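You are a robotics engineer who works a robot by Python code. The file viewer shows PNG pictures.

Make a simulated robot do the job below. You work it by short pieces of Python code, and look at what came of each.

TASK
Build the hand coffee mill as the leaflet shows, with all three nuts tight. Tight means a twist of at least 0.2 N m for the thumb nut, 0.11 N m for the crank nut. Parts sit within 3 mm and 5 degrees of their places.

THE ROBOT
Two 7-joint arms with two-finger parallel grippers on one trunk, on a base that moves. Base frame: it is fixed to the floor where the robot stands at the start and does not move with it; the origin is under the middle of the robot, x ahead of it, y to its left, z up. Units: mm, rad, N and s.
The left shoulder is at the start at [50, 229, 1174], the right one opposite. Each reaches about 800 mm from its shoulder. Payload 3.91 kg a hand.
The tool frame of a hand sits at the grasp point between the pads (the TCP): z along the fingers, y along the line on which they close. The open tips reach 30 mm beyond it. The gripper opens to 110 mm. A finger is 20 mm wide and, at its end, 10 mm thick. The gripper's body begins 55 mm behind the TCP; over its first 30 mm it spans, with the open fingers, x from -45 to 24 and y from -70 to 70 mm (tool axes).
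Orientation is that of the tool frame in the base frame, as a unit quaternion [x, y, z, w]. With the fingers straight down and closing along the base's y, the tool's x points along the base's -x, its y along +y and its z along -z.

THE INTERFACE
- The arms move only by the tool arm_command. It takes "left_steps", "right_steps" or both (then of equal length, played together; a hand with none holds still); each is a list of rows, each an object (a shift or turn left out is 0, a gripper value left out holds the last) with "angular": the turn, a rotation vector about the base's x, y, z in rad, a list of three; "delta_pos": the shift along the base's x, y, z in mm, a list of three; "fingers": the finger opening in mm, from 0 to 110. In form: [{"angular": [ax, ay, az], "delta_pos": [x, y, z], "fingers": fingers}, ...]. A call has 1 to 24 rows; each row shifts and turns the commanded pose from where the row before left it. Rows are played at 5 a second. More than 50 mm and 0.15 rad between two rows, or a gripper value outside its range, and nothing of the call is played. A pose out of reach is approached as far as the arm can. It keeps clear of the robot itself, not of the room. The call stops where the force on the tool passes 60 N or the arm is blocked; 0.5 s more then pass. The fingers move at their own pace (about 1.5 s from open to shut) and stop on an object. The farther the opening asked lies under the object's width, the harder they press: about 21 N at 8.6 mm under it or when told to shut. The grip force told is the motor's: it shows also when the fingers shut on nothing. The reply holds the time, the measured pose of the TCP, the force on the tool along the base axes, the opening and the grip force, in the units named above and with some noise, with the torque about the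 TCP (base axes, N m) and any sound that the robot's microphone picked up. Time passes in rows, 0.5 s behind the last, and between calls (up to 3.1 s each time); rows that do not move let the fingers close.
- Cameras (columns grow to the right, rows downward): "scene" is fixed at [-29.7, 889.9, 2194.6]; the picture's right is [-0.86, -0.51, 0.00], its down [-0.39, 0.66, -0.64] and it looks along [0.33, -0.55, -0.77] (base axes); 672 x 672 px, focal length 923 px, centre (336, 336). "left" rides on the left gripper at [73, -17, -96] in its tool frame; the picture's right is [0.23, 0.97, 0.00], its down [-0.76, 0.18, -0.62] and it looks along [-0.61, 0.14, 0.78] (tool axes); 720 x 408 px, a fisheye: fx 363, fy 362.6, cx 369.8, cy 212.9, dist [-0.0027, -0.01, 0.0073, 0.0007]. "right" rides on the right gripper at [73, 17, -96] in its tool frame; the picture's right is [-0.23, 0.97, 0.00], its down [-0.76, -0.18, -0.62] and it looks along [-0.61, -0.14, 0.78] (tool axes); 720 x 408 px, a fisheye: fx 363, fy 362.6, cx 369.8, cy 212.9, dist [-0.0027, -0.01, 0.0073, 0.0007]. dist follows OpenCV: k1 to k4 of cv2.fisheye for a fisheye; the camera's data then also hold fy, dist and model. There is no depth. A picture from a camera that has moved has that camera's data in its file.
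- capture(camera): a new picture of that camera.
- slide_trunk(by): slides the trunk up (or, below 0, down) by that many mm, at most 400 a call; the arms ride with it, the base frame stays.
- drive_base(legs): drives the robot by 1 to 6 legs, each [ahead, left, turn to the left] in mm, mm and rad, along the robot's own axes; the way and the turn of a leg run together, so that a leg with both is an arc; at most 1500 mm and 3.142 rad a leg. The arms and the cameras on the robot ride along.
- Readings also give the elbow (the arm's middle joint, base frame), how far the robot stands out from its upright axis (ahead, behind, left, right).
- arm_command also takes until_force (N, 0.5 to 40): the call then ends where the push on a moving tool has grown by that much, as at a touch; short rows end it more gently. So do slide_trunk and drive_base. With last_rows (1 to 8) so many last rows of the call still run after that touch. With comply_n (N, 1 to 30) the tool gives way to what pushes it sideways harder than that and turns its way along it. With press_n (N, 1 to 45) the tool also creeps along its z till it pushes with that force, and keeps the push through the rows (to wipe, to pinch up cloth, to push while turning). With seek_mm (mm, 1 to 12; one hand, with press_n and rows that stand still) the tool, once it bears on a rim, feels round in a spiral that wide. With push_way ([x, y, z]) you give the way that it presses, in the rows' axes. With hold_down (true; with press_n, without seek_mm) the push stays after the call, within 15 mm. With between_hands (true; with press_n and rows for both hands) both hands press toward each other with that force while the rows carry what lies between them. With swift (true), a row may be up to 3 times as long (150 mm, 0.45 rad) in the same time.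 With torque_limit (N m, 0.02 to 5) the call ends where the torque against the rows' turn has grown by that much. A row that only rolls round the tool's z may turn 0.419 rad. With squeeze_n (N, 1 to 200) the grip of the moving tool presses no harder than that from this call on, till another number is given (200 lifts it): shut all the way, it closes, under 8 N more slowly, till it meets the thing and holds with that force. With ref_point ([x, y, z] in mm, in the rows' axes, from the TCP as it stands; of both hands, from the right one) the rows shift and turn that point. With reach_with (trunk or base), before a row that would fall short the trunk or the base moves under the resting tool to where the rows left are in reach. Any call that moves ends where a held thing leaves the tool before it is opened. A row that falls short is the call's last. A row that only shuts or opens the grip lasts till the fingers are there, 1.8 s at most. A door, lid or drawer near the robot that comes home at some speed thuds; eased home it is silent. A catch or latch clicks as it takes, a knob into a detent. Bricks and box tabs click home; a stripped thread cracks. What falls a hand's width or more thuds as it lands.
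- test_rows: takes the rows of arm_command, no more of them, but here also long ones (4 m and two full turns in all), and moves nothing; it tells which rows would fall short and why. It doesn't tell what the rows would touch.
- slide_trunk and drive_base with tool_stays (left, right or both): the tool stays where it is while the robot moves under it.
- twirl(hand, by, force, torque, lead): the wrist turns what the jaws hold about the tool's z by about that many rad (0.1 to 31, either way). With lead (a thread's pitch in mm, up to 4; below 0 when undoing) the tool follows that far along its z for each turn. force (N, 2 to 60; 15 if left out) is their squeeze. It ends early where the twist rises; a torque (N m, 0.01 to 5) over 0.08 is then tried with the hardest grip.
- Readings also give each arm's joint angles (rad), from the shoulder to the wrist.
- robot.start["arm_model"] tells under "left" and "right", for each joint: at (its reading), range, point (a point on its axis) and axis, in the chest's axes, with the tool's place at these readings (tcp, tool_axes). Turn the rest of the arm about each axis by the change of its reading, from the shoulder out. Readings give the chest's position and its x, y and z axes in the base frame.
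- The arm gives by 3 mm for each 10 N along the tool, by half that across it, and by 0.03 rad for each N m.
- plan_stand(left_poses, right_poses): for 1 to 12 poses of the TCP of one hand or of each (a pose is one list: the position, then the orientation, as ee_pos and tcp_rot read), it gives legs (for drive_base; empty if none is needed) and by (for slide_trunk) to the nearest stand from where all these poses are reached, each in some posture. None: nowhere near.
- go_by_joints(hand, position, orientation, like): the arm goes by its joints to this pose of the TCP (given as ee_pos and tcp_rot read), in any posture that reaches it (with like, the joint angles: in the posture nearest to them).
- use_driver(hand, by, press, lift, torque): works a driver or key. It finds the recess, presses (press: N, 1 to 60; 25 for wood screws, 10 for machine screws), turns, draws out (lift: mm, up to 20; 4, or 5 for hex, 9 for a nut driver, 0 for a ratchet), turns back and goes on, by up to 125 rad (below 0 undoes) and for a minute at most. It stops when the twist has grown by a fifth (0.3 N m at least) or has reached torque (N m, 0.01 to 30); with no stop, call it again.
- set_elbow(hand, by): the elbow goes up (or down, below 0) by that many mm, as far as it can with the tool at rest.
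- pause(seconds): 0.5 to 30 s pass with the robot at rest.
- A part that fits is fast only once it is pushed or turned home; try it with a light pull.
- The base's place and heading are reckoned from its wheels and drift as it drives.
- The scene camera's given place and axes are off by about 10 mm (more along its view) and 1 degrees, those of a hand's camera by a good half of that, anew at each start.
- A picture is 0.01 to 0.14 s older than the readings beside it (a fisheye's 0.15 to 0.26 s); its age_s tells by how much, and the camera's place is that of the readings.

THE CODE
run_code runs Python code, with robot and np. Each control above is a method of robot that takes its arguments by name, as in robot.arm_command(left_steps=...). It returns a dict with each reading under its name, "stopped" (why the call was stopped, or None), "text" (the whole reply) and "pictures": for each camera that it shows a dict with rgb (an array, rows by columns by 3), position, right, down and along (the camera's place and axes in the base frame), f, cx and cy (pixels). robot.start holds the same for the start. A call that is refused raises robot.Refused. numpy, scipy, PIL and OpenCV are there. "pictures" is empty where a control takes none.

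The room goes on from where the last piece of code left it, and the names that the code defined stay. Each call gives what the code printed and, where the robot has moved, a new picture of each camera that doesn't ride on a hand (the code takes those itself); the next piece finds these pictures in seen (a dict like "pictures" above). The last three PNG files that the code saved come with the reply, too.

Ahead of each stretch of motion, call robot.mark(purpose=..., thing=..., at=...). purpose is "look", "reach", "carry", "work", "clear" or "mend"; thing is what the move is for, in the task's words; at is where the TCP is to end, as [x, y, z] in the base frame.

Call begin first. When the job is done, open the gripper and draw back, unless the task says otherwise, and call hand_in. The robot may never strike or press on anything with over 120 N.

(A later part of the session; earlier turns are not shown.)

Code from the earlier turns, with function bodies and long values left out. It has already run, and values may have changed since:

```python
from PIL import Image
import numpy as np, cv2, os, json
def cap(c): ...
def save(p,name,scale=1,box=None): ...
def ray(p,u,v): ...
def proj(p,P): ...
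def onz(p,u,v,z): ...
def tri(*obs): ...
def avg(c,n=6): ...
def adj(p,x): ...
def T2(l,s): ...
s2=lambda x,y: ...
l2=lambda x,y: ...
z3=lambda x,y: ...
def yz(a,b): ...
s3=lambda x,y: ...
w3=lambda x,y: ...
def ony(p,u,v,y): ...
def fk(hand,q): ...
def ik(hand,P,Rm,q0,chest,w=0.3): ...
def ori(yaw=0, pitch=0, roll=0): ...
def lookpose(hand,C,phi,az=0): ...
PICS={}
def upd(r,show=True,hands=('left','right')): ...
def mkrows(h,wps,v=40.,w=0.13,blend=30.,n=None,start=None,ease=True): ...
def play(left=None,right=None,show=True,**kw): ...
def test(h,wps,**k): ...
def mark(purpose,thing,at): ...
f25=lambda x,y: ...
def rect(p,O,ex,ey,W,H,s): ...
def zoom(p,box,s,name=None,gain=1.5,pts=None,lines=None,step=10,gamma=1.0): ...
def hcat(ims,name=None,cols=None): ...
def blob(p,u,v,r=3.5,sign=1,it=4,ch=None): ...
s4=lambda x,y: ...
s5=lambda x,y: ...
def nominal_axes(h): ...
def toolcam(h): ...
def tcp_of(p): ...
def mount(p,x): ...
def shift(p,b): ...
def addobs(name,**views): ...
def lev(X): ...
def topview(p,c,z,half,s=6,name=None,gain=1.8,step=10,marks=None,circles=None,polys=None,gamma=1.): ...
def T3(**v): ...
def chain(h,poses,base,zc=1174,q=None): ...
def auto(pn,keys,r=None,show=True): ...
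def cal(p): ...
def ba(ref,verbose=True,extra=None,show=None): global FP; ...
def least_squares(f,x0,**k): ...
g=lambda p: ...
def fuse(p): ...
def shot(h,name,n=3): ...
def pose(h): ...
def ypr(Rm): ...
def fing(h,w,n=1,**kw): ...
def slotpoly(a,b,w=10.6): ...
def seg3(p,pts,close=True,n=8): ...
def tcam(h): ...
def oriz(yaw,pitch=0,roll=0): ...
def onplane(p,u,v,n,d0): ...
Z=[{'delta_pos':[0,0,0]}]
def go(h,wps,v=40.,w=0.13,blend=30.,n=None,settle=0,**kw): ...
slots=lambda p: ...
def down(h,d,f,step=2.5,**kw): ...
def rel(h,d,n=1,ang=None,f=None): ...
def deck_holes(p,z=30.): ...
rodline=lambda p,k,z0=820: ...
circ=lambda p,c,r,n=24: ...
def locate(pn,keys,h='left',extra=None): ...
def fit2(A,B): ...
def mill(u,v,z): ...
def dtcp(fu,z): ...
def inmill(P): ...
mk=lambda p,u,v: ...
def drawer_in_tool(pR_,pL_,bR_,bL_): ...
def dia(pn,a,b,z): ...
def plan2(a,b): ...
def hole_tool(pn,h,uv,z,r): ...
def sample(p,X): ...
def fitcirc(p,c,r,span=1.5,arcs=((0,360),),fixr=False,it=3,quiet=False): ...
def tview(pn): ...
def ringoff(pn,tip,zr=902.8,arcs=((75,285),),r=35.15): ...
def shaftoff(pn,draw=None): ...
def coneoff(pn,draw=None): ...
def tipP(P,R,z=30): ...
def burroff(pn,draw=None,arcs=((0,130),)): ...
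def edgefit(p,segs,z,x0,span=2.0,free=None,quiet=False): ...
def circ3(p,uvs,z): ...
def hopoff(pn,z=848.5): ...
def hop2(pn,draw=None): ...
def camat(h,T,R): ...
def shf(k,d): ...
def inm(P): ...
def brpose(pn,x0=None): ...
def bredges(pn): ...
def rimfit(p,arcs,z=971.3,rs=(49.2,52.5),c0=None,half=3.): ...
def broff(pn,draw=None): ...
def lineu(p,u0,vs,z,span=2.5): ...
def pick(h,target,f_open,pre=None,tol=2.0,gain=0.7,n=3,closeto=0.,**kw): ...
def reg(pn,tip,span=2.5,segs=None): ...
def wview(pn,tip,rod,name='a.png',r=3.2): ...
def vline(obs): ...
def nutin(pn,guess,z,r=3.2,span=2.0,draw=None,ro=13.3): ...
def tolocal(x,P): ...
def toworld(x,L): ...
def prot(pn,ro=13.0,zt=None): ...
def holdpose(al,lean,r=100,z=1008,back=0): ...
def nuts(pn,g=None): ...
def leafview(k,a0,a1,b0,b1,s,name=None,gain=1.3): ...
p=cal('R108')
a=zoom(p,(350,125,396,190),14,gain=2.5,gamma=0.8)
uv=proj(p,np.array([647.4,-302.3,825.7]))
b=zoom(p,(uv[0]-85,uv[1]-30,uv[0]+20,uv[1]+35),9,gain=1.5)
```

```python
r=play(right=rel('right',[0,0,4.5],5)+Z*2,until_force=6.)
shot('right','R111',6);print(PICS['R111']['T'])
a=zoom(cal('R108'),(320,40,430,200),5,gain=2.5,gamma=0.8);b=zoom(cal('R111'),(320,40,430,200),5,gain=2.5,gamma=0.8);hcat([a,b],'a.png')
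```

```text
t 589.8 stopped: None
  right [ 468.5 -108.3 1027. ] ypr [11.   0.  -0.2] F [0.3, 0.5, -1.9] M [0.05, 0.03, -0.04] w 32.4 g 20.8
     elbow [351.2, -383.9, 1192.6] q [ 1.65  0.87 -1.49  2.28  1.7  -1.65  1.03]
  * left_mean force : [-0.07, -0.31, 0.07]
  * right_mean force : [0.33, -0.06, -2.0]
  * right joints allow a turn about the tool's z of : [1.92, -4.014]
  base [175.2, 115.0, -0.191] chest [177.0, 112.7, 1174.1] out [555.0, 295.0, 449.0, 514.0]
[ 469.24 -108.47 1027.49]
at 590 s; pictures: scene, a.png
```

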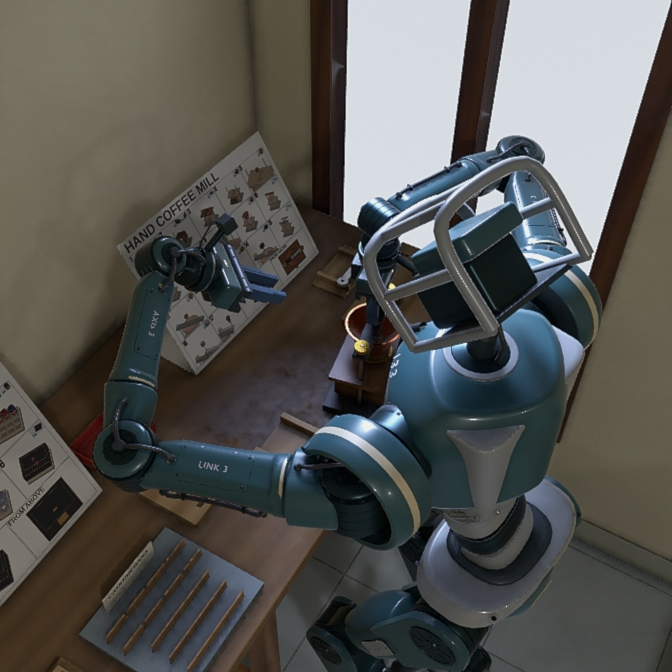

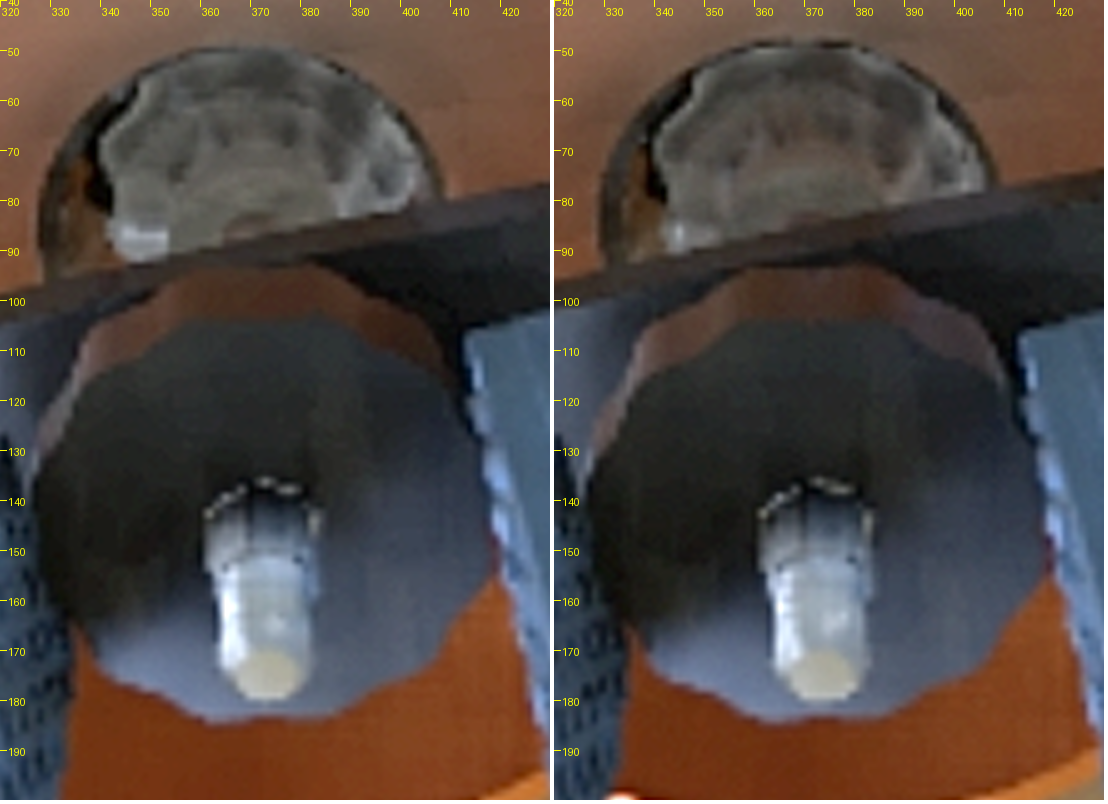

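```python
mark('work','black ring',[470.3,-108.2,1024.2])
r=play(right=rel('right',[0.6,0,-3.6],2)+Z)
mark('clear','black ring',[470.3,-108.2,1070])
r=play(right=[{'fingers':44.}],show=False)
shot('right','R112',4)
T0,R0=pose('right')
HUB=np.array([647.4,-302.3,825.7])
wps=[(T0+[0,0,55],R0,44),([560,-210,1075],ori(-40),36),([645,-300,960],ori(-90),36),([647.4,-302.3,885],ori(-90),36)]
rows=mkrows('right',wps,v=38,w=0.13,blend=40);print(len(rows))
print(robot.test_rows(right_steps=rows[:24])['text'])
```

```text
t 590.8 stopped: None
  right [ 470.1 -108.9 1024. ] ypr [11.   0.  -0.2] F [0.4, -0.2, -0.2] M [0.02, -0.03, 0.0] w 32.4 g 20.9
     elbow [351.3, -383.1, 1192.3] q [ 1.64  0.87 -1.5   2.28  1.69 -1.64  1.03]
  * right joints allow a turn about the tool's z of : [1.92, -4.014]
  base [175.2, 115.0, -0.191] chest [177.0, 112.6, 1174.1] out [555.0, 295.0, 449.0, 513.0]
18
every row is in reach
at 591 s; pictures: scene
```

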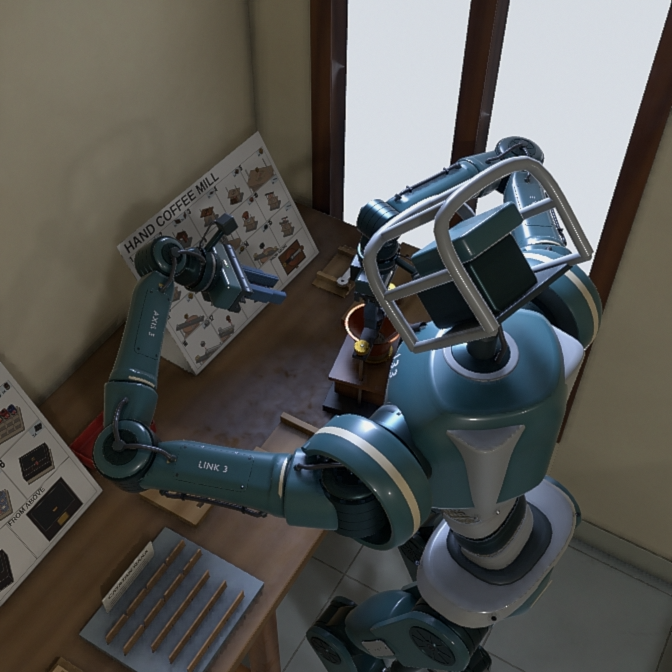

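```python
mark('reach','crank',[647.4,-302.3,850])
r=play(right=rows+Z)
shot('right','R113',8);shot('left','L59',6)
p=cal('R113');print(p['T'],ypr(p['R']))
Image.fromarray(p['rgb']).resize((1440,816),Image.LANCZOS).save('a.png')
topview(PICS['R113'],(647.4,-302.3),825.7,16,s=28,name='b.png',gain=1.5,step=5)
topview(PICS['R113'],(647.4,-350),823,(35,75),s=9,name='c.png',gain=1.5,step=10)
```

```text
t 595.5 stopped: None
  right [ 644.7 -303.3  885.7] ypr [-90.1  -0.1   0.1] F [0.1, 0.2, 0.5] M [-0.02, 0.01, 0.02] w 36.3 g 0.0
     elbow [359.4, -373.4, 1137.6] q [ 1.4   0.82 -1.62  1.31  1.5  -1.37  1.88]
  * right joints allow a turn about the tool's z of : [1.047, -4.887]
  base [175.2, 115.0, -0.191] chest [176.9, 112.7, 1174.6] out [599.0, 295.0, 449.0, 503.0]
[ 645.62 -304.45  884.72] [-90.03  -0.1    0.04]
at 595 s; pictures: scene, a.png, b.png, c.png
```

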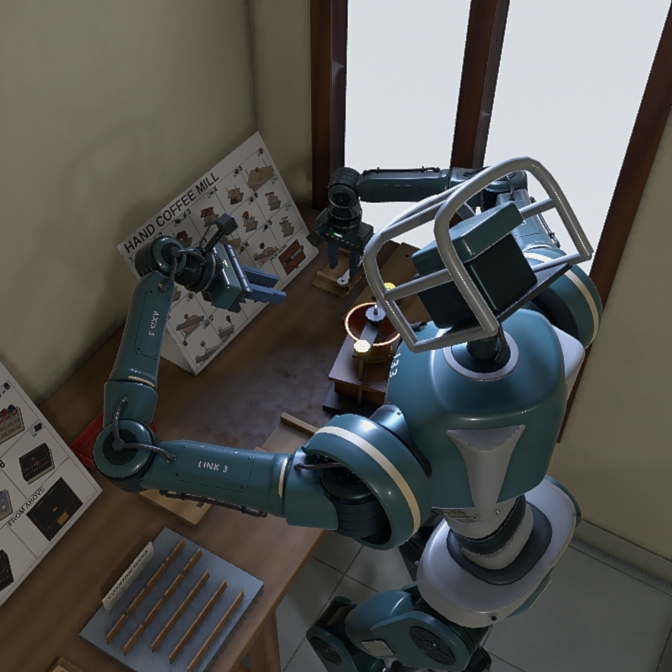

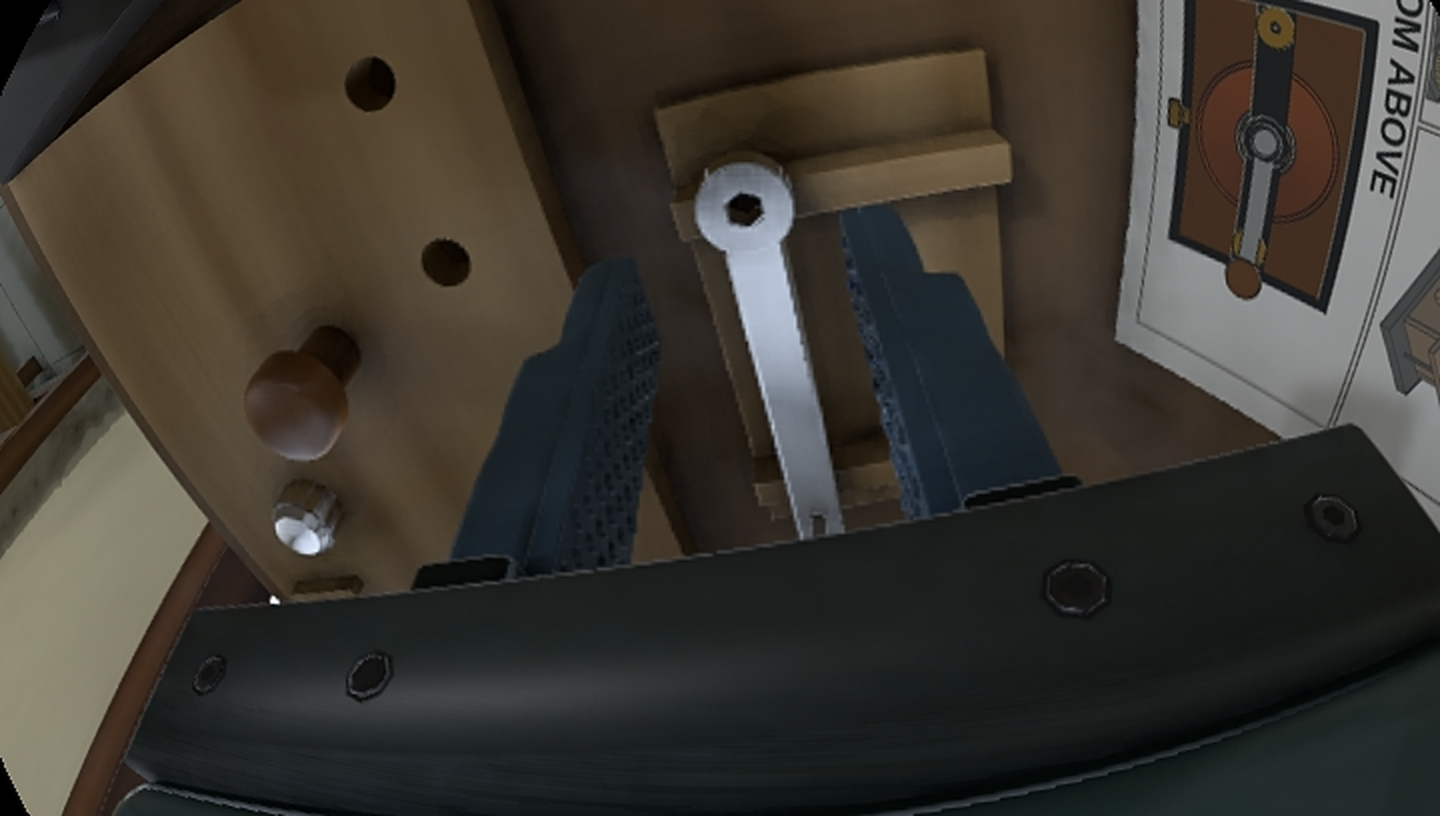

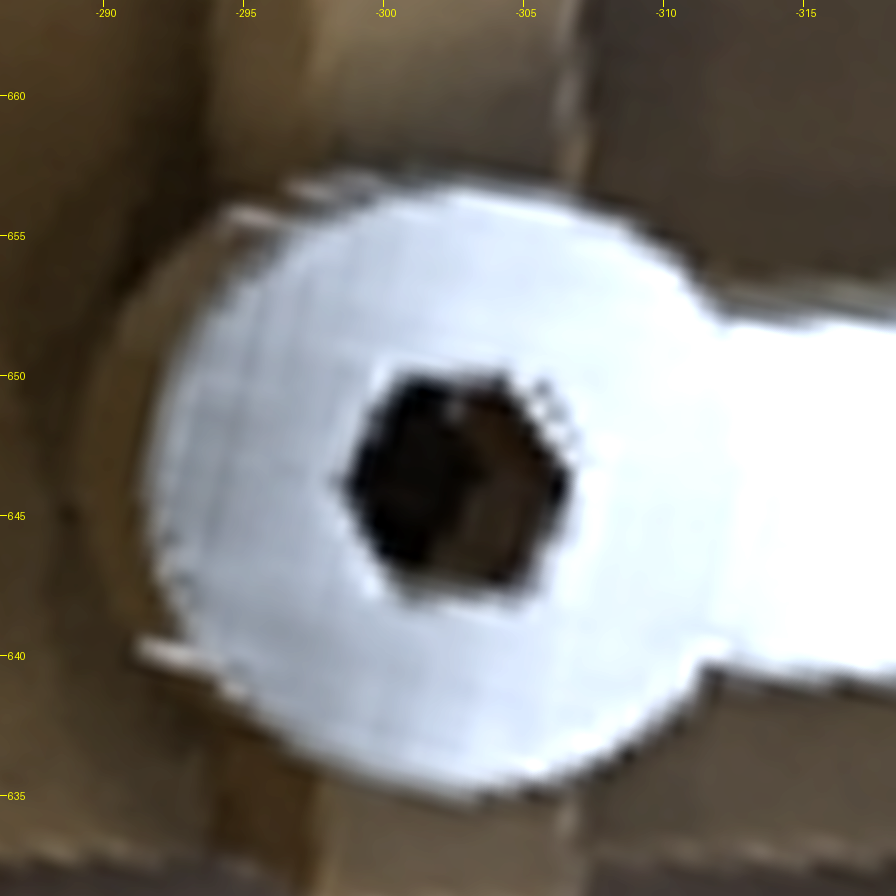

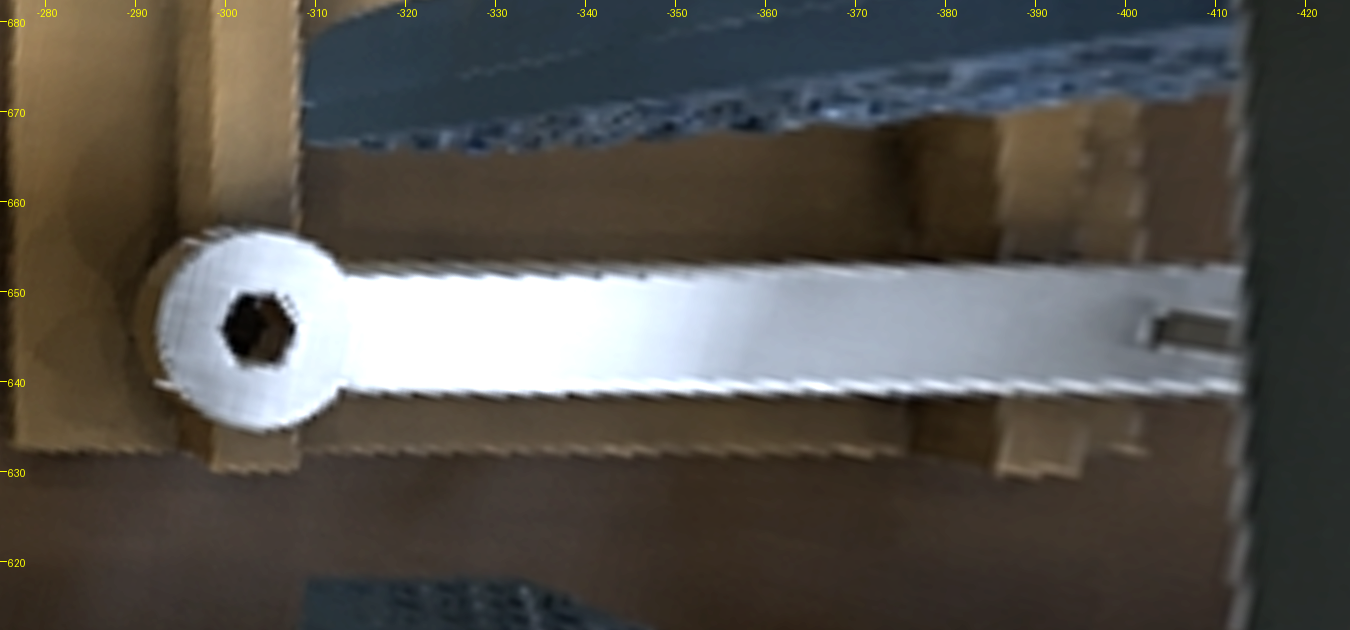

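```python
p=cal('R113')
c,r_=fitcirc(p,[646,-302.6,825.7],11,span=1.2,arcs=((-50,230),))
uv=proj(p,c);print(uv)
for k in ['R108','R111','L58','L59']:
    q=cal(k);g=proj(q,c);print(k,g)
q=cal('R108');c2,r2=fitcirc(q,[646.5,-302.6,825.7],11,span=2.5,arcs=((-50,230),));uv2=proj(q,c2)
q=cal('L59');c3,r3=fitcirc(q,[646.5,-302.6,825.7],11,span=3,arcs=((-50,230),));uv3=proj(q,c3)
print(T3(R113=uv,R108=uv2),T3(R113=uv,L59=uv3))
a=zoom(p,(335,65,410,140),10,gain=1.5,lines=[circ(p,c,r_),circ(p,c-[0,0,8],r_)])
q=cal('L59');b=zoom(q,(uv3[0]-30,uv3[1]-55,uv3[0]+30,uv3[1]+20),10,gain=2,lines=[circ(q,c3,r3),circ(q,c3-[0,0,8],r3)])
hcat([a,b],'a.png')
```

```text
circle [ 645.85 -302.48  825.7 ] r 10.89 n 70 med 0.14
[371.26 104.3 ]
R108 [203.43 219.76]
R111 [204.93 218.59]
L58 [170.3   76.19]
L59 [170.73  76.71]
circle [ 648.   -302.69  825.7 ] r 11.36 n 70 med 0.18
circle [ 646.47 -301.34  825.7 ] r 11.86 n 70 med 0.23
(array([ 646.1, -301.4,  828. ]), [0.2, 0.2]) (array([ 646.1, -303.1,  823.9]), [0.4, 0.4])
at 595 s; pictures: a.png
```

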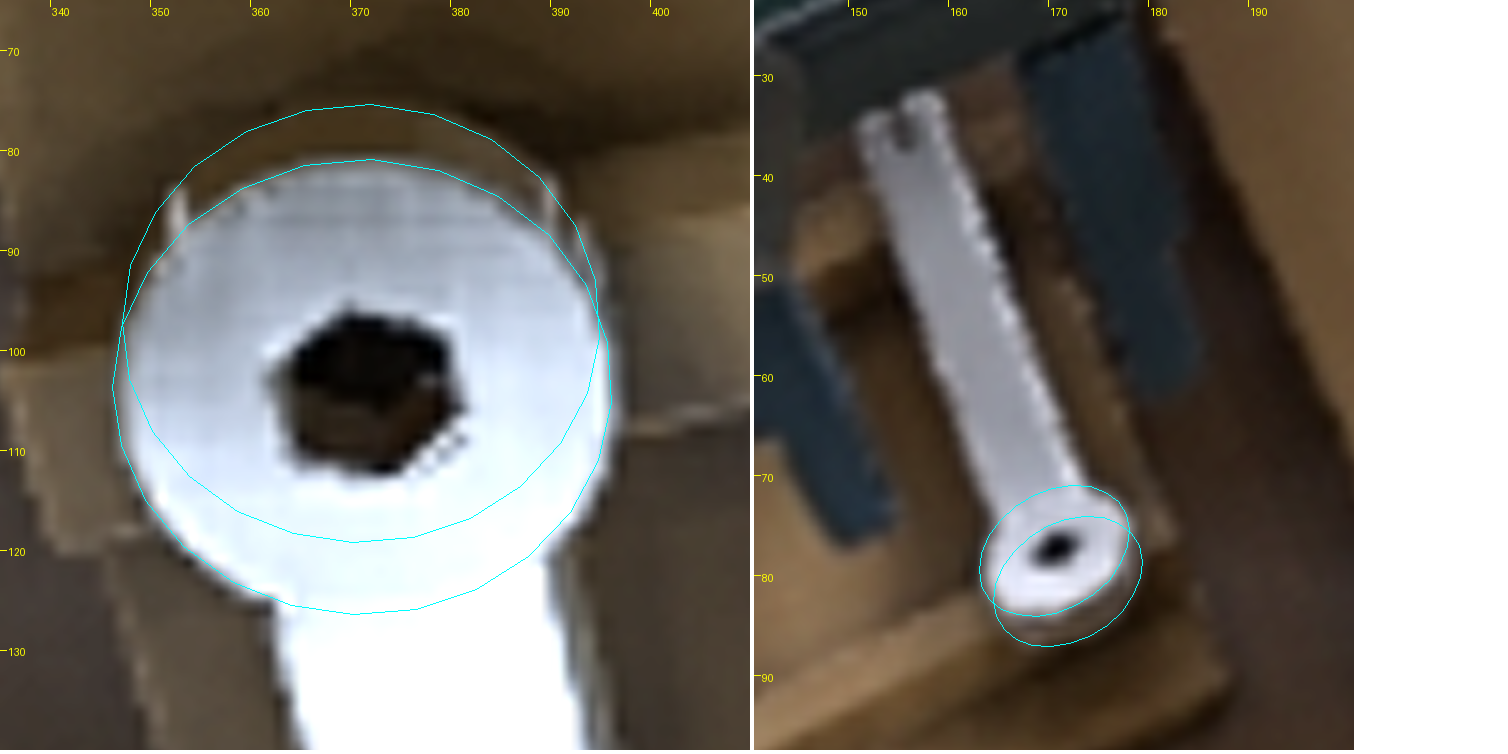

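```python
mark('reach','crank',[646,-302.5,849.5])
T0,_=pose('right');print(T0)
# commanded pose is (647.4,-302.3,885)-ish: measured lags by 2 mm, so only a small trim
d=np.array([-0.6,0.8,-31.0])
r=play(right=rel('right',d*0.75,2)+rel('right',d*0.25,2)+Z)
shot('right','R114',6)
p=cal('R114');print(p['T'])
c4,r4=fitcirc(p,[646,-302.5,825.7],10.9,span=1.8,arcs=((-50,230),));uv4=proj(p,c4)
print(T3(R113=uv,R114=uv4))
zoom(p,(300,80,450,220),6,name='a.png',gain=1.5,lines=[circ(p,c4,r4),circ(p,c4-[0,0,8],r4)])
```

```text
[ 645.62 -304.45  884.72]
t 596.5 stopped: None
  right [ 646.4 -301.4  853.2] ypr [-90.1  -0.1   0.1] F [-0.5, -0.5, 0.3] M [0.0, 0.01, -0.03] w 36.3 g 0.0
     elbow [363.1, -368.8, 1123.0] q [ 1.36  0.79 -1.66  1.27  1.49 -1.3   1.87]
  * right joints allow a turn about the tool's z of : [1.047, -4.887]
  base [175.2, 115.0, -0.191] chest [175.9, 114.2, 1177.0] out [599.0, 295.0, 449.0, 498.0]
[ 646.13 -301.89  853.61]
circle [ 646.67 -301.37  825.7 ] r 10.78 n 70 med 0.14
(array([ 645.3, -306.6,  815.4]), [0.3, 0.3])
at 597 s; pictures: scene, a.png
```

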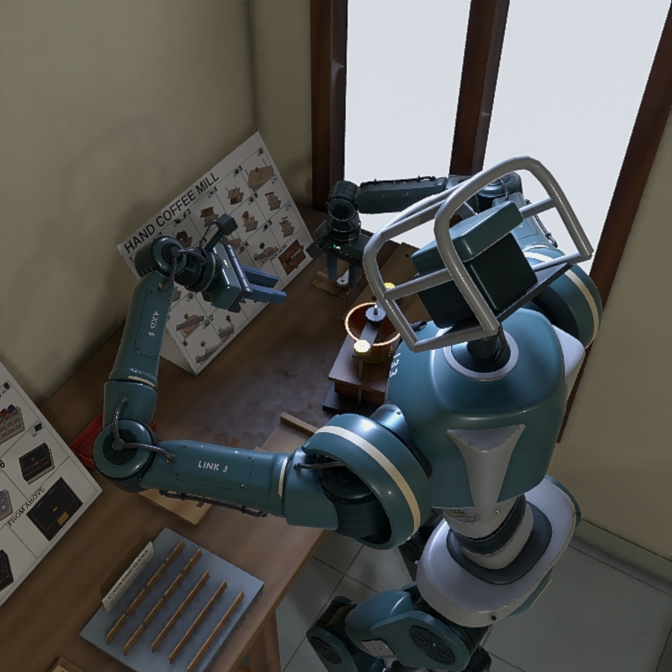

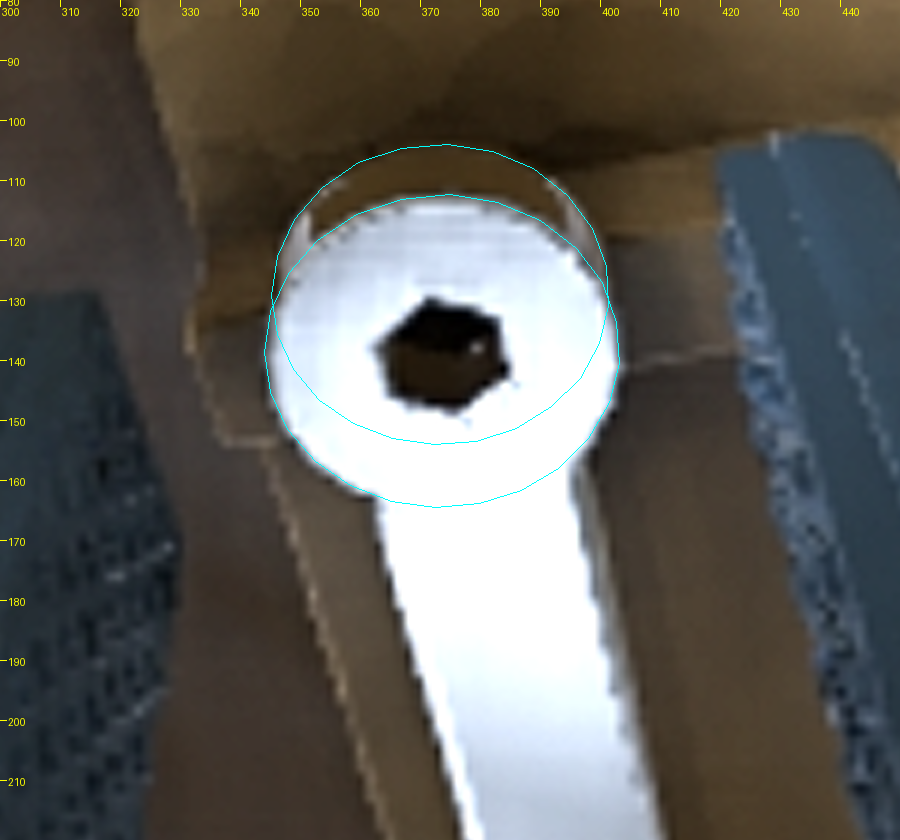

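```python
r=play(right=rel('right',[0.3,0,-5.8],3),until_force=3.)
print(pose('right')[0])
if r['stopped']:
    r=play(right=rel('right',[0,0,1.8],1))
r=play(right=[{'fingers':0.}]+Z)
shot('right','R115',6)
p=cal('R115');print(p['T'])
c5,r5=fitcirc(p,[646.4,-302,824.5],10.9,span=1.8,arcs=((30,150),(190,240),(-60,-10)))
zoom(p,(300,80,450,280),5,name='a.png',gain=1.5,lines=[circ(p,c5,r5),circ(p,c5-[0,0,8],r5)])
```

```text
t 597.6 stopped: None
  right [ 646.7 -302.1  848.6] ypr [-90.1  -0.1   0.1] F [0.0, -0.7, -0.1] M [-0.04, -0.05, 0.02] w 36.3 g 0.1
     elbow [365.7, -366.5, 1123.3] q [ 1.35  0.79 -1.66  1.26  1.49 -1.29  1.87]
  * right joints allow a turn about the tool's z of : [1.047, -4.887]
  base [175.2, 115.0, -0.191] chest [175.8, 114.2, 1177.0] out [600.0, 295.0, 449.0, 496.0]
[ 646.84 -302.01  848.74]
t 598.6 stopped: None
  right [ 646.7 -302.1  848.5] ypr [-90.1  -0.1   0.1] F [0.2, -0.1, 0.7] M [-0.01, 0.0, -0.01] w 19.3 g 20.5
     elbow [365.7, -366.5, 1123.3] q [ 1.35  0.79 -1.66  1.26  1.49 -1.29  1.87]
  * left_mean force : [0.02, 0.05, 0.06]
  * right_mean force : [-0.26, -0.24, -0.03]
  * right joints allow a turn about the tool's z of : [1.047, -4.887]
  base [175.2, 115.0, -0.191] chest [175.9, 114.2, 1176.9] out [600.0, 295.0, 449.0, 496.0]
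[ 646.86 -302.01  848.63]
circle [ 646.62 -303.42  824.5 ] r 11.20 n 56 med 0.12
at 599 s; pictures: scene, a.png
```

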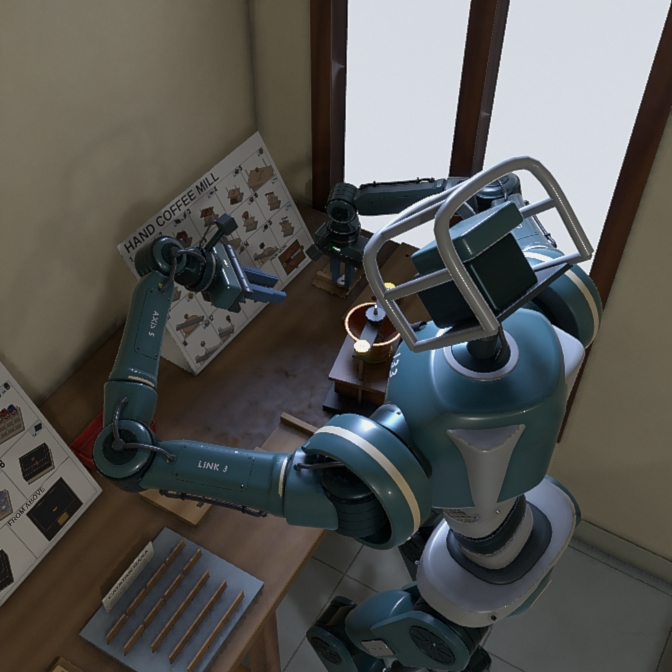

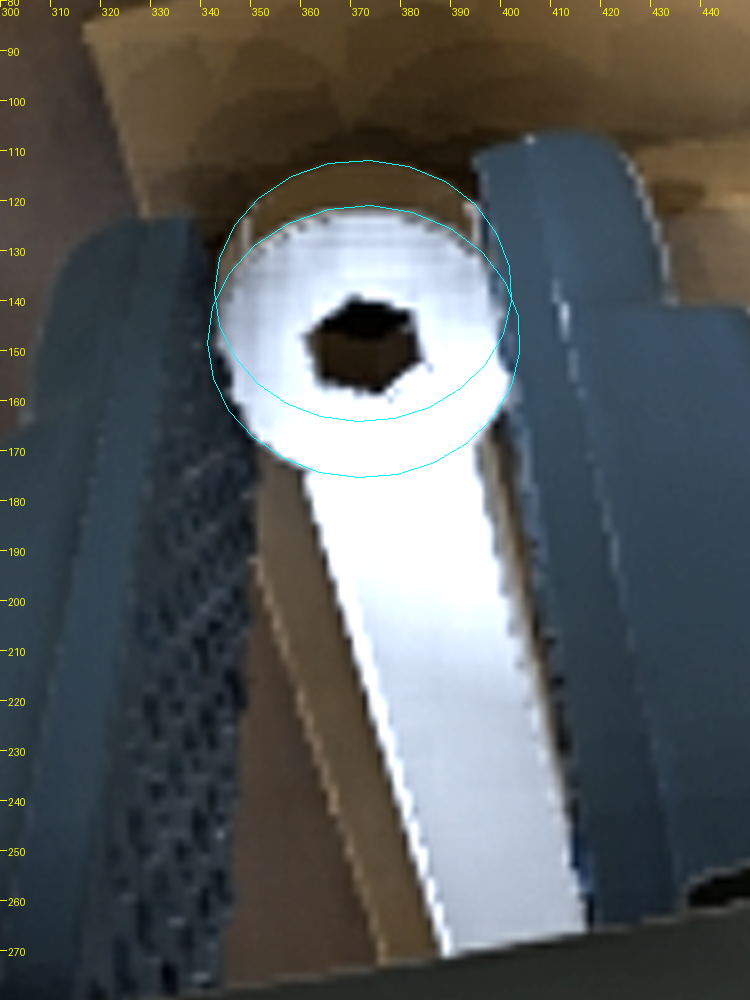

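```python
mark('carry','crank',[470.2,-108.3,1030])
r=play(right=rel('right',[0,0,8],1)+rel('right',[0,0,42],2)+Z)
shot('right','R116',6);shot('left','L60',6)
a=zoom(cal('R115'),(320,100,450,280),5,gain=1.2);b=zoom(cal('R116'),(320,100,450,280),5,gain=1.2);hcat([a,b],'a.png')
q=cal('L60');T=PICS['R116']['T'];uvh=proj(q,T+[0,-50,-24]);print(uvh)
zoom(q,(uvh[0]-50,max(uvh[1]-50,0),uvh[0]+50,uvh[1]+50),9,name='b.png',gain=2,lines=[seg3(q,[T+[0,0,-23],T+[0,-110,-23]],close=False)])
```

```text
t 599.6 stopped: None
  right [ 646.4 -300.8  898.2] ypr [-90.1  -0.1   0.1] F [-0.1, 0.2, -1.2] M [0.02, 0.0, 0.02] w 19.3 g 20.8
     elbow [358.1, -371.7, 1142.1] q [ 1.42  0.82 -1.62  1.33  1.51 -1.4   1.89]
  * right joints allow a turn about the tool's z of : [1.047, -4.887]
  base [175.2, 115.0, -0.191] chest [175.8, 114.3, 1176.9] out [600.0, 295.0, 449.0, 504.0]
[153.78  34.67]
at 600 s; pictures: scene, a.png, b.png
```

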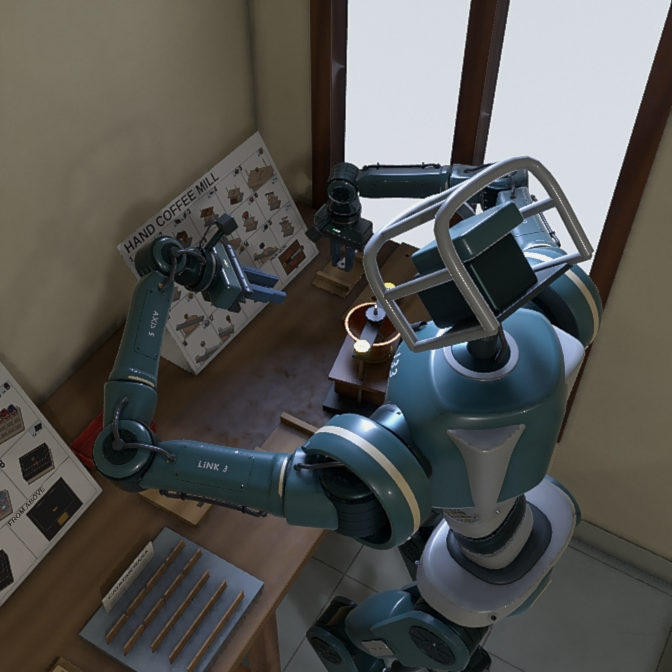

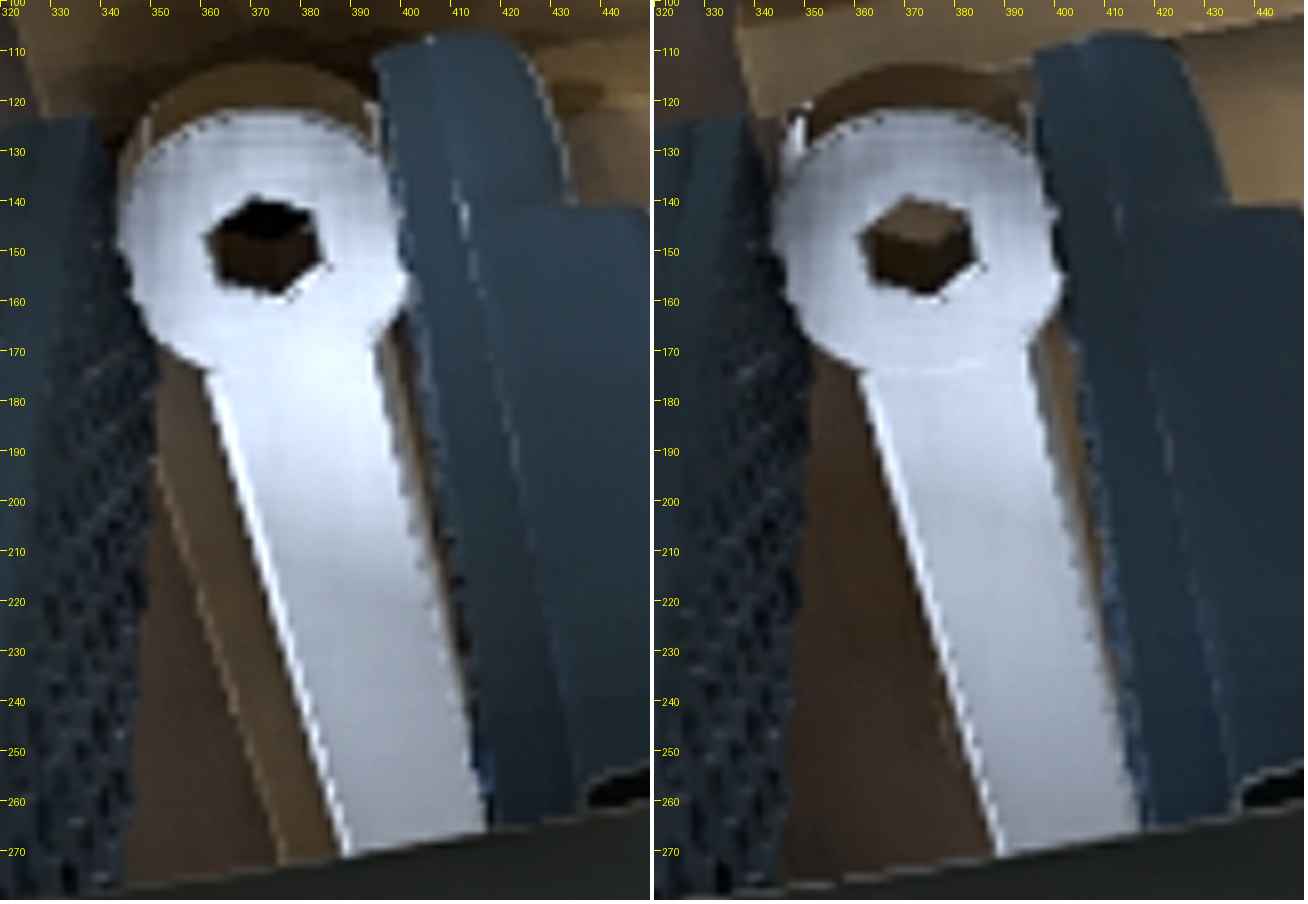

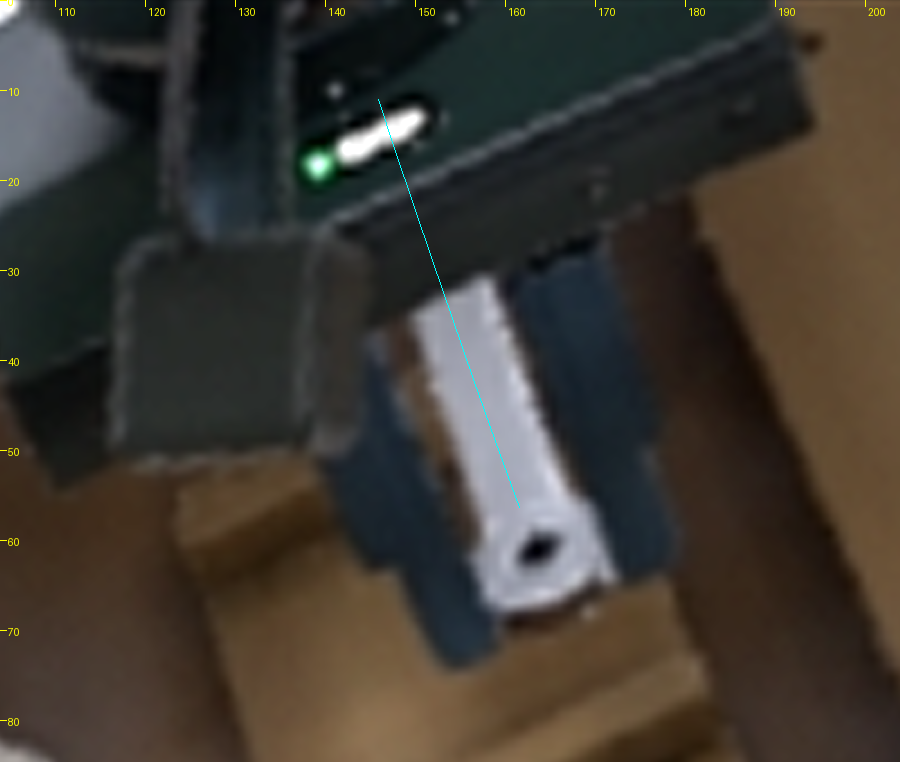

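```python
p=cal('R116');T,R=p['T'],p['R']
zt=T[2]-23.0
hexs=lambda Rr:[((Rr*np.cos(np.radians(60*i))*0.85+Rr*np.cos(np.radians(60*i+60))*0.15,Rr*np.sin(np.radians(60*i))*0.85+Rr*np.sin(np.radians(60*i+60))*0.15),(Rr*np.cos(np.radians(60*i))*0.15+Rr*np.cos(np.radians(60*i+60))*0.85,Rr*np.sin(np.radians(60*i))*0.15+Rr*np.sin(np.radians(60*i+60))*0.85)) for i in range(6)]
c6,r6=fitcirc(p,[T[0],T[1]-0.6,zt],4.0,span=1.2)
x=edgefit(p,[((14,6.4),(70,6.4)),((70,-6.4),(14,-6.4))],zt,[c6[0],c6[1],-np.pi/2],span=1.2)
print('hole in tool',R.inv().apply(c6-T),'hand',ypr(R))
topview(PICS['R116'],(T[0],T[1]-35),zt,(18,55),s=14,name='a.png',gain=1.2,step=5,circles=[(c6[0],c6[1],10.7),(c6[0],c6[1],4.2)])
p=cal('R112');print(p['T'],p['position'])
zoom(p,(350,125,396,190),14,gain=2.5,gamma=0.8,name='b.png',step=5)
```

```text
circle [ 646.4  -302.15  875.7 ] r 3.80 n 90 med 0.14
fit [ 645.93 -215.05] yaw -90.05 res [-0.18, 0.0]
hole in tool [-0.69 -0.11 23.  ] hand [-90.02  -0.08   0.05]
[ 470.85 -108.89 1024.41] [ 408.88 -107.71 1114.33]
at 600 s; pictures: a.png, b.png
```

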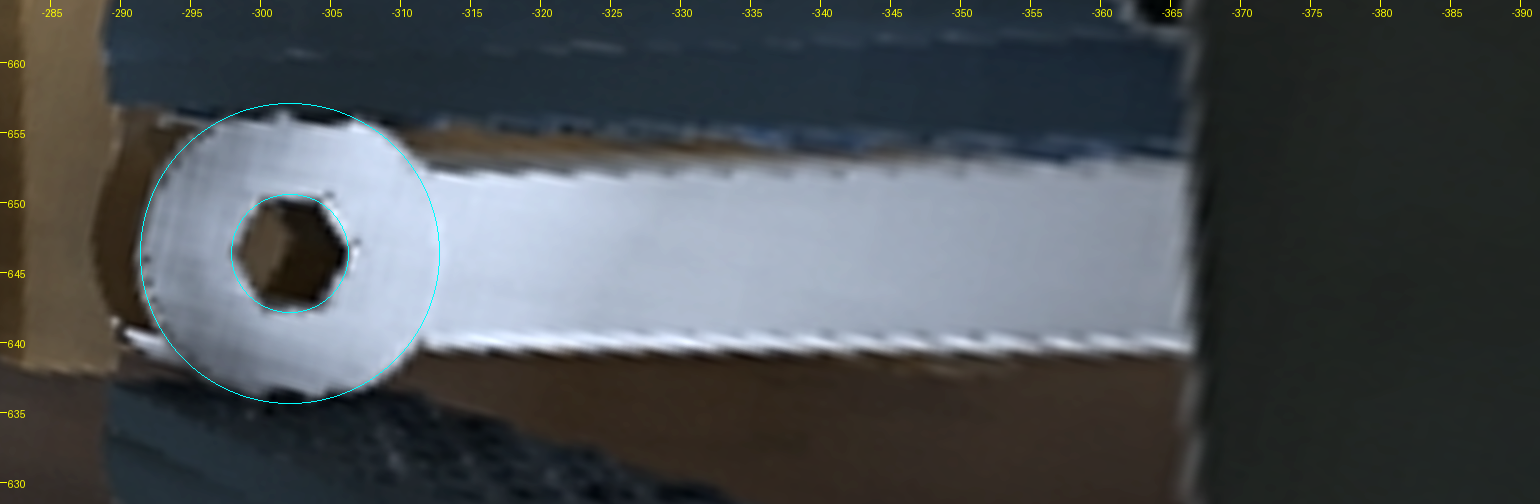

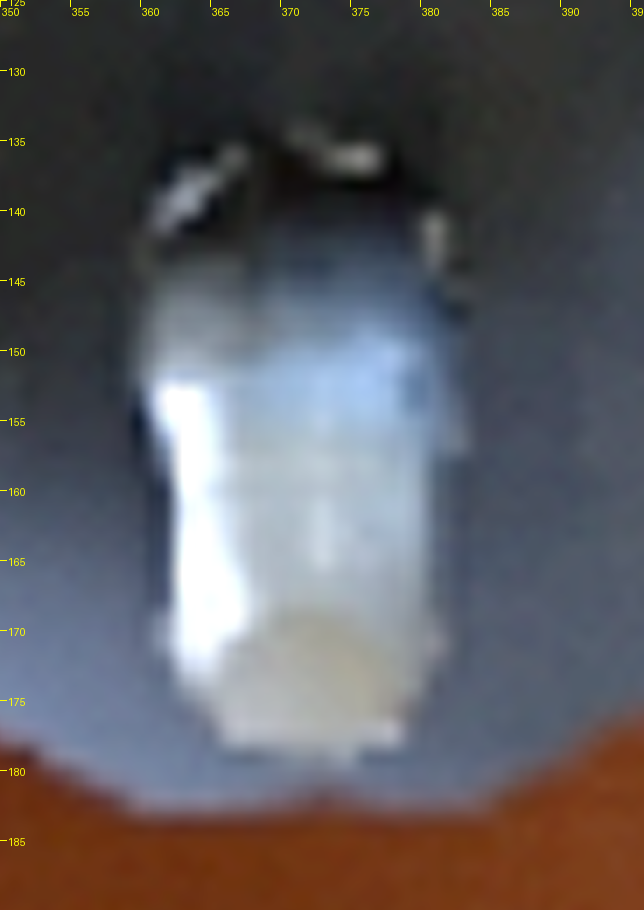

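```python
CH=np.array([-0.69,-0.11,23.]);YC=74.3
Rg=ori(YC);o=Rg.apply(CH);tgt=np.array([470.2-o[0],-108.3-o[1],1062]);print(tgt)
wps=[([635,-290,1030],ori(-45)),([520,-165,1078],ori(45)),(tgt+[0,0,10],Rg),(tgt,Rg)]
rows=mkrows('right',wps,v=34,w=0.135,blend=45);print(len(rows))
big=[{'delta_pos':list(np.sum([r['delta_pos'] for r in rows[i:i+2]],0)),'angular':list(np.sum([r['angular'] for r in rows[i:i+2]],0))} for i in range(0,len(rows),2)]
t=robot.test_rows(right_steps=big)['text'];print(t)
if 'every row' in t:
    r=play(right=rows+Z)
    shot('right','R117',8);shot('left','L61',6)
    print(PICS['R117']['T'],ypr(PICS['R117']['R']))
    hcat([Image.fromarray(PICS['R117']['rgb']),Image.fromarray(PICS['L61']['rgb'])],'a.png')
    zoom(cal('R117'),(320,60,440,200),8,gain=1.6,name='b.png')
```

```text
[ 469.91 -108.93 1062.  ]
23
every row is in reach
t 604.7 stopped: None
  right [ 469.1 -109.4 1059.6] ypr [74.2  0.   0. ] F [0.6, -0.6, -0.1] M [-0.01, 0.01, -0.05] w 19.3 g 20.7
     elbow [350.3, -381.9, 1207.0] q [ 1.71  0.86 -1.43  2.25  1.8  -1.71 -0.07]
  * right joints allow a turn about the tool's z of : [3.142, -2.967]
  base [175.2, 115.0, -0.191] chest [177.0, 112.4, 1172.8] out [555.0, 295.0, 449.0, 513.0]
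[ 469.8  -108.93 1060.1 ] [74.2   0.05 -0.05]
at 605 s; pictures: scene, a.png, b.png
```

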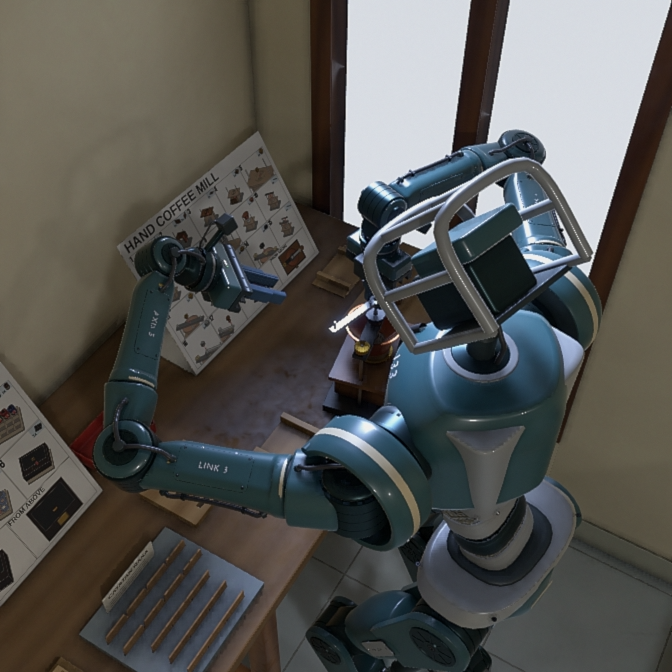

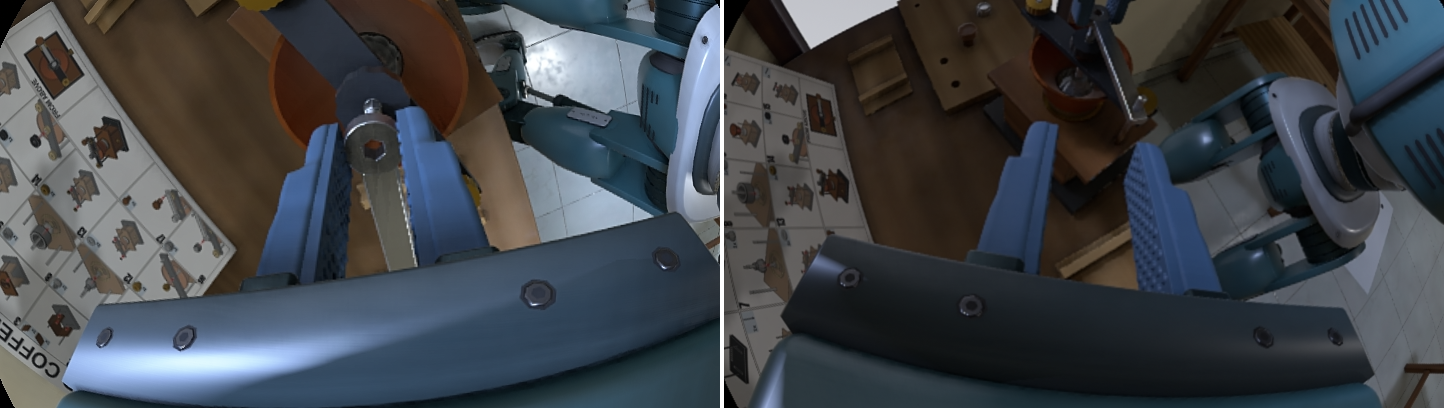

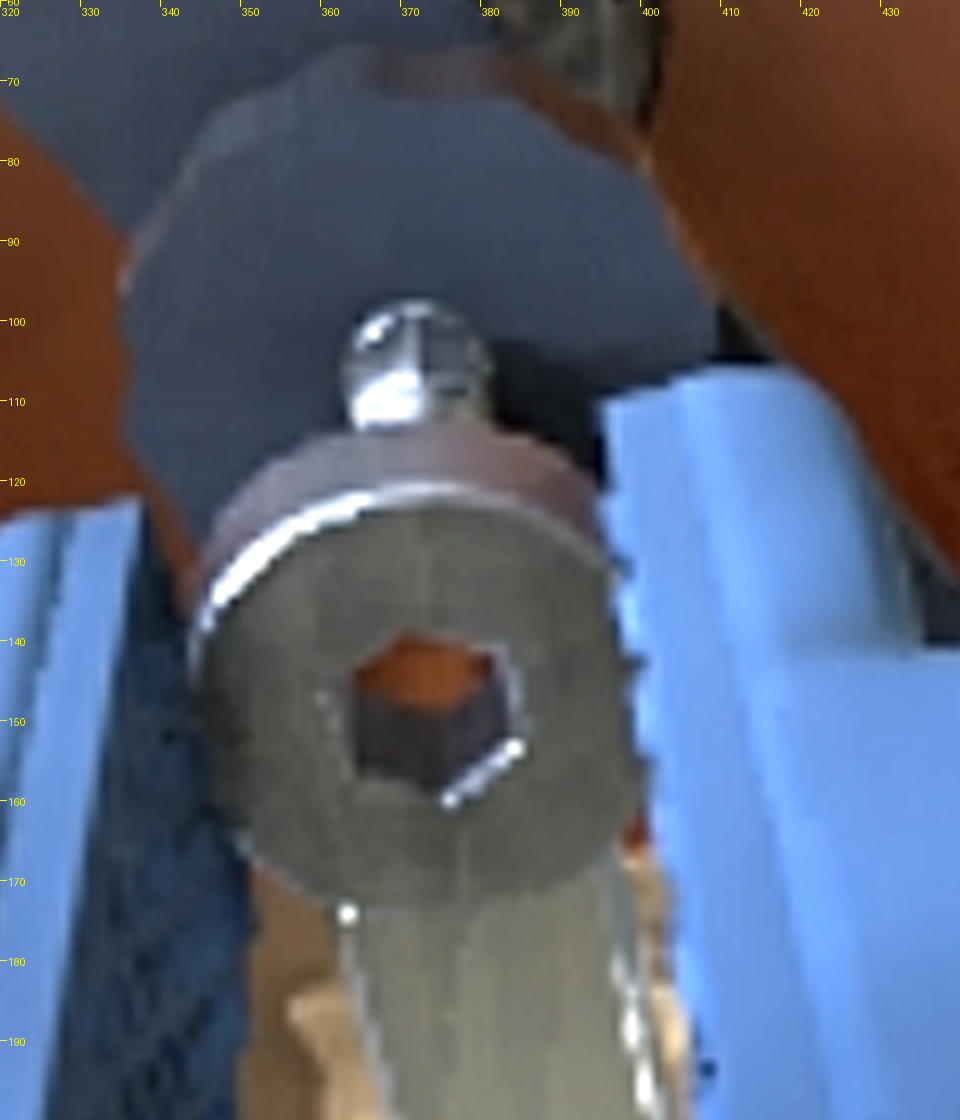

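```python
def hexl(p,c,a0,z0=999.4,z1=1007.5,Rr=4.04):
    L=[]
    for i in range(6):
        a=np.radians(a0+60*i);e=np.array([np.cos(a),np.sin(a)])*Rr
        cam=p['position'][:2]-np.array(c[:2])
        if e@cam>-1.2*np.linalg.norm(cam): L.append(proj(p,np.array([np.r_[np.array(c[:2])+e,z0],np.r_[np.array(c[:2])+e,z1]])))
    return L
shot('right','R118',16)
p=cal('R118');cK,rK=fitcirc(p,[470.2,-108.3,999.4],17,span=2,arcs=((150,350),))
a=zoom(p,(357,90,387,120),22,gain=1.3,step=2);b=zoom(p,(357,90,387,120),22,gain=1.3,step=2,lines=hexl(p,cK,14.3)+[circ(p,np.r_[cK[:2],999.4],4.04)])
hcat([a,b],'a.png')
zoom(p,(325,55,420,130),10,gain=1.6,lines=[circ(p,cK,rK),circ(p,np.array([470.2,-108.3,999.4]),rK)],name='b.png')
q=cal('L61');uvs=proj(q,np.array([470.2,-108.3,1015.]));
H=p['T']+p['R'].apply(CH)
zoom(q,(uvs[0]-35,0,uvs[0]+35,uvs[1]+35),12,gain=2,name='c.png',lines=[circ(q,H,10.7),circ(q,H-[0,0,8],10.7),circ(q,np.array([470.2,-108.3,1019]),3)])
print(H)
```

```text
circle [ 469.8  -108.59  999.4 ] r 16.93 n 50 med 0.21
[ 470.11 -108.32 1037.1 ]
at 605 s; pictures: a.png, b.png, c.png
```

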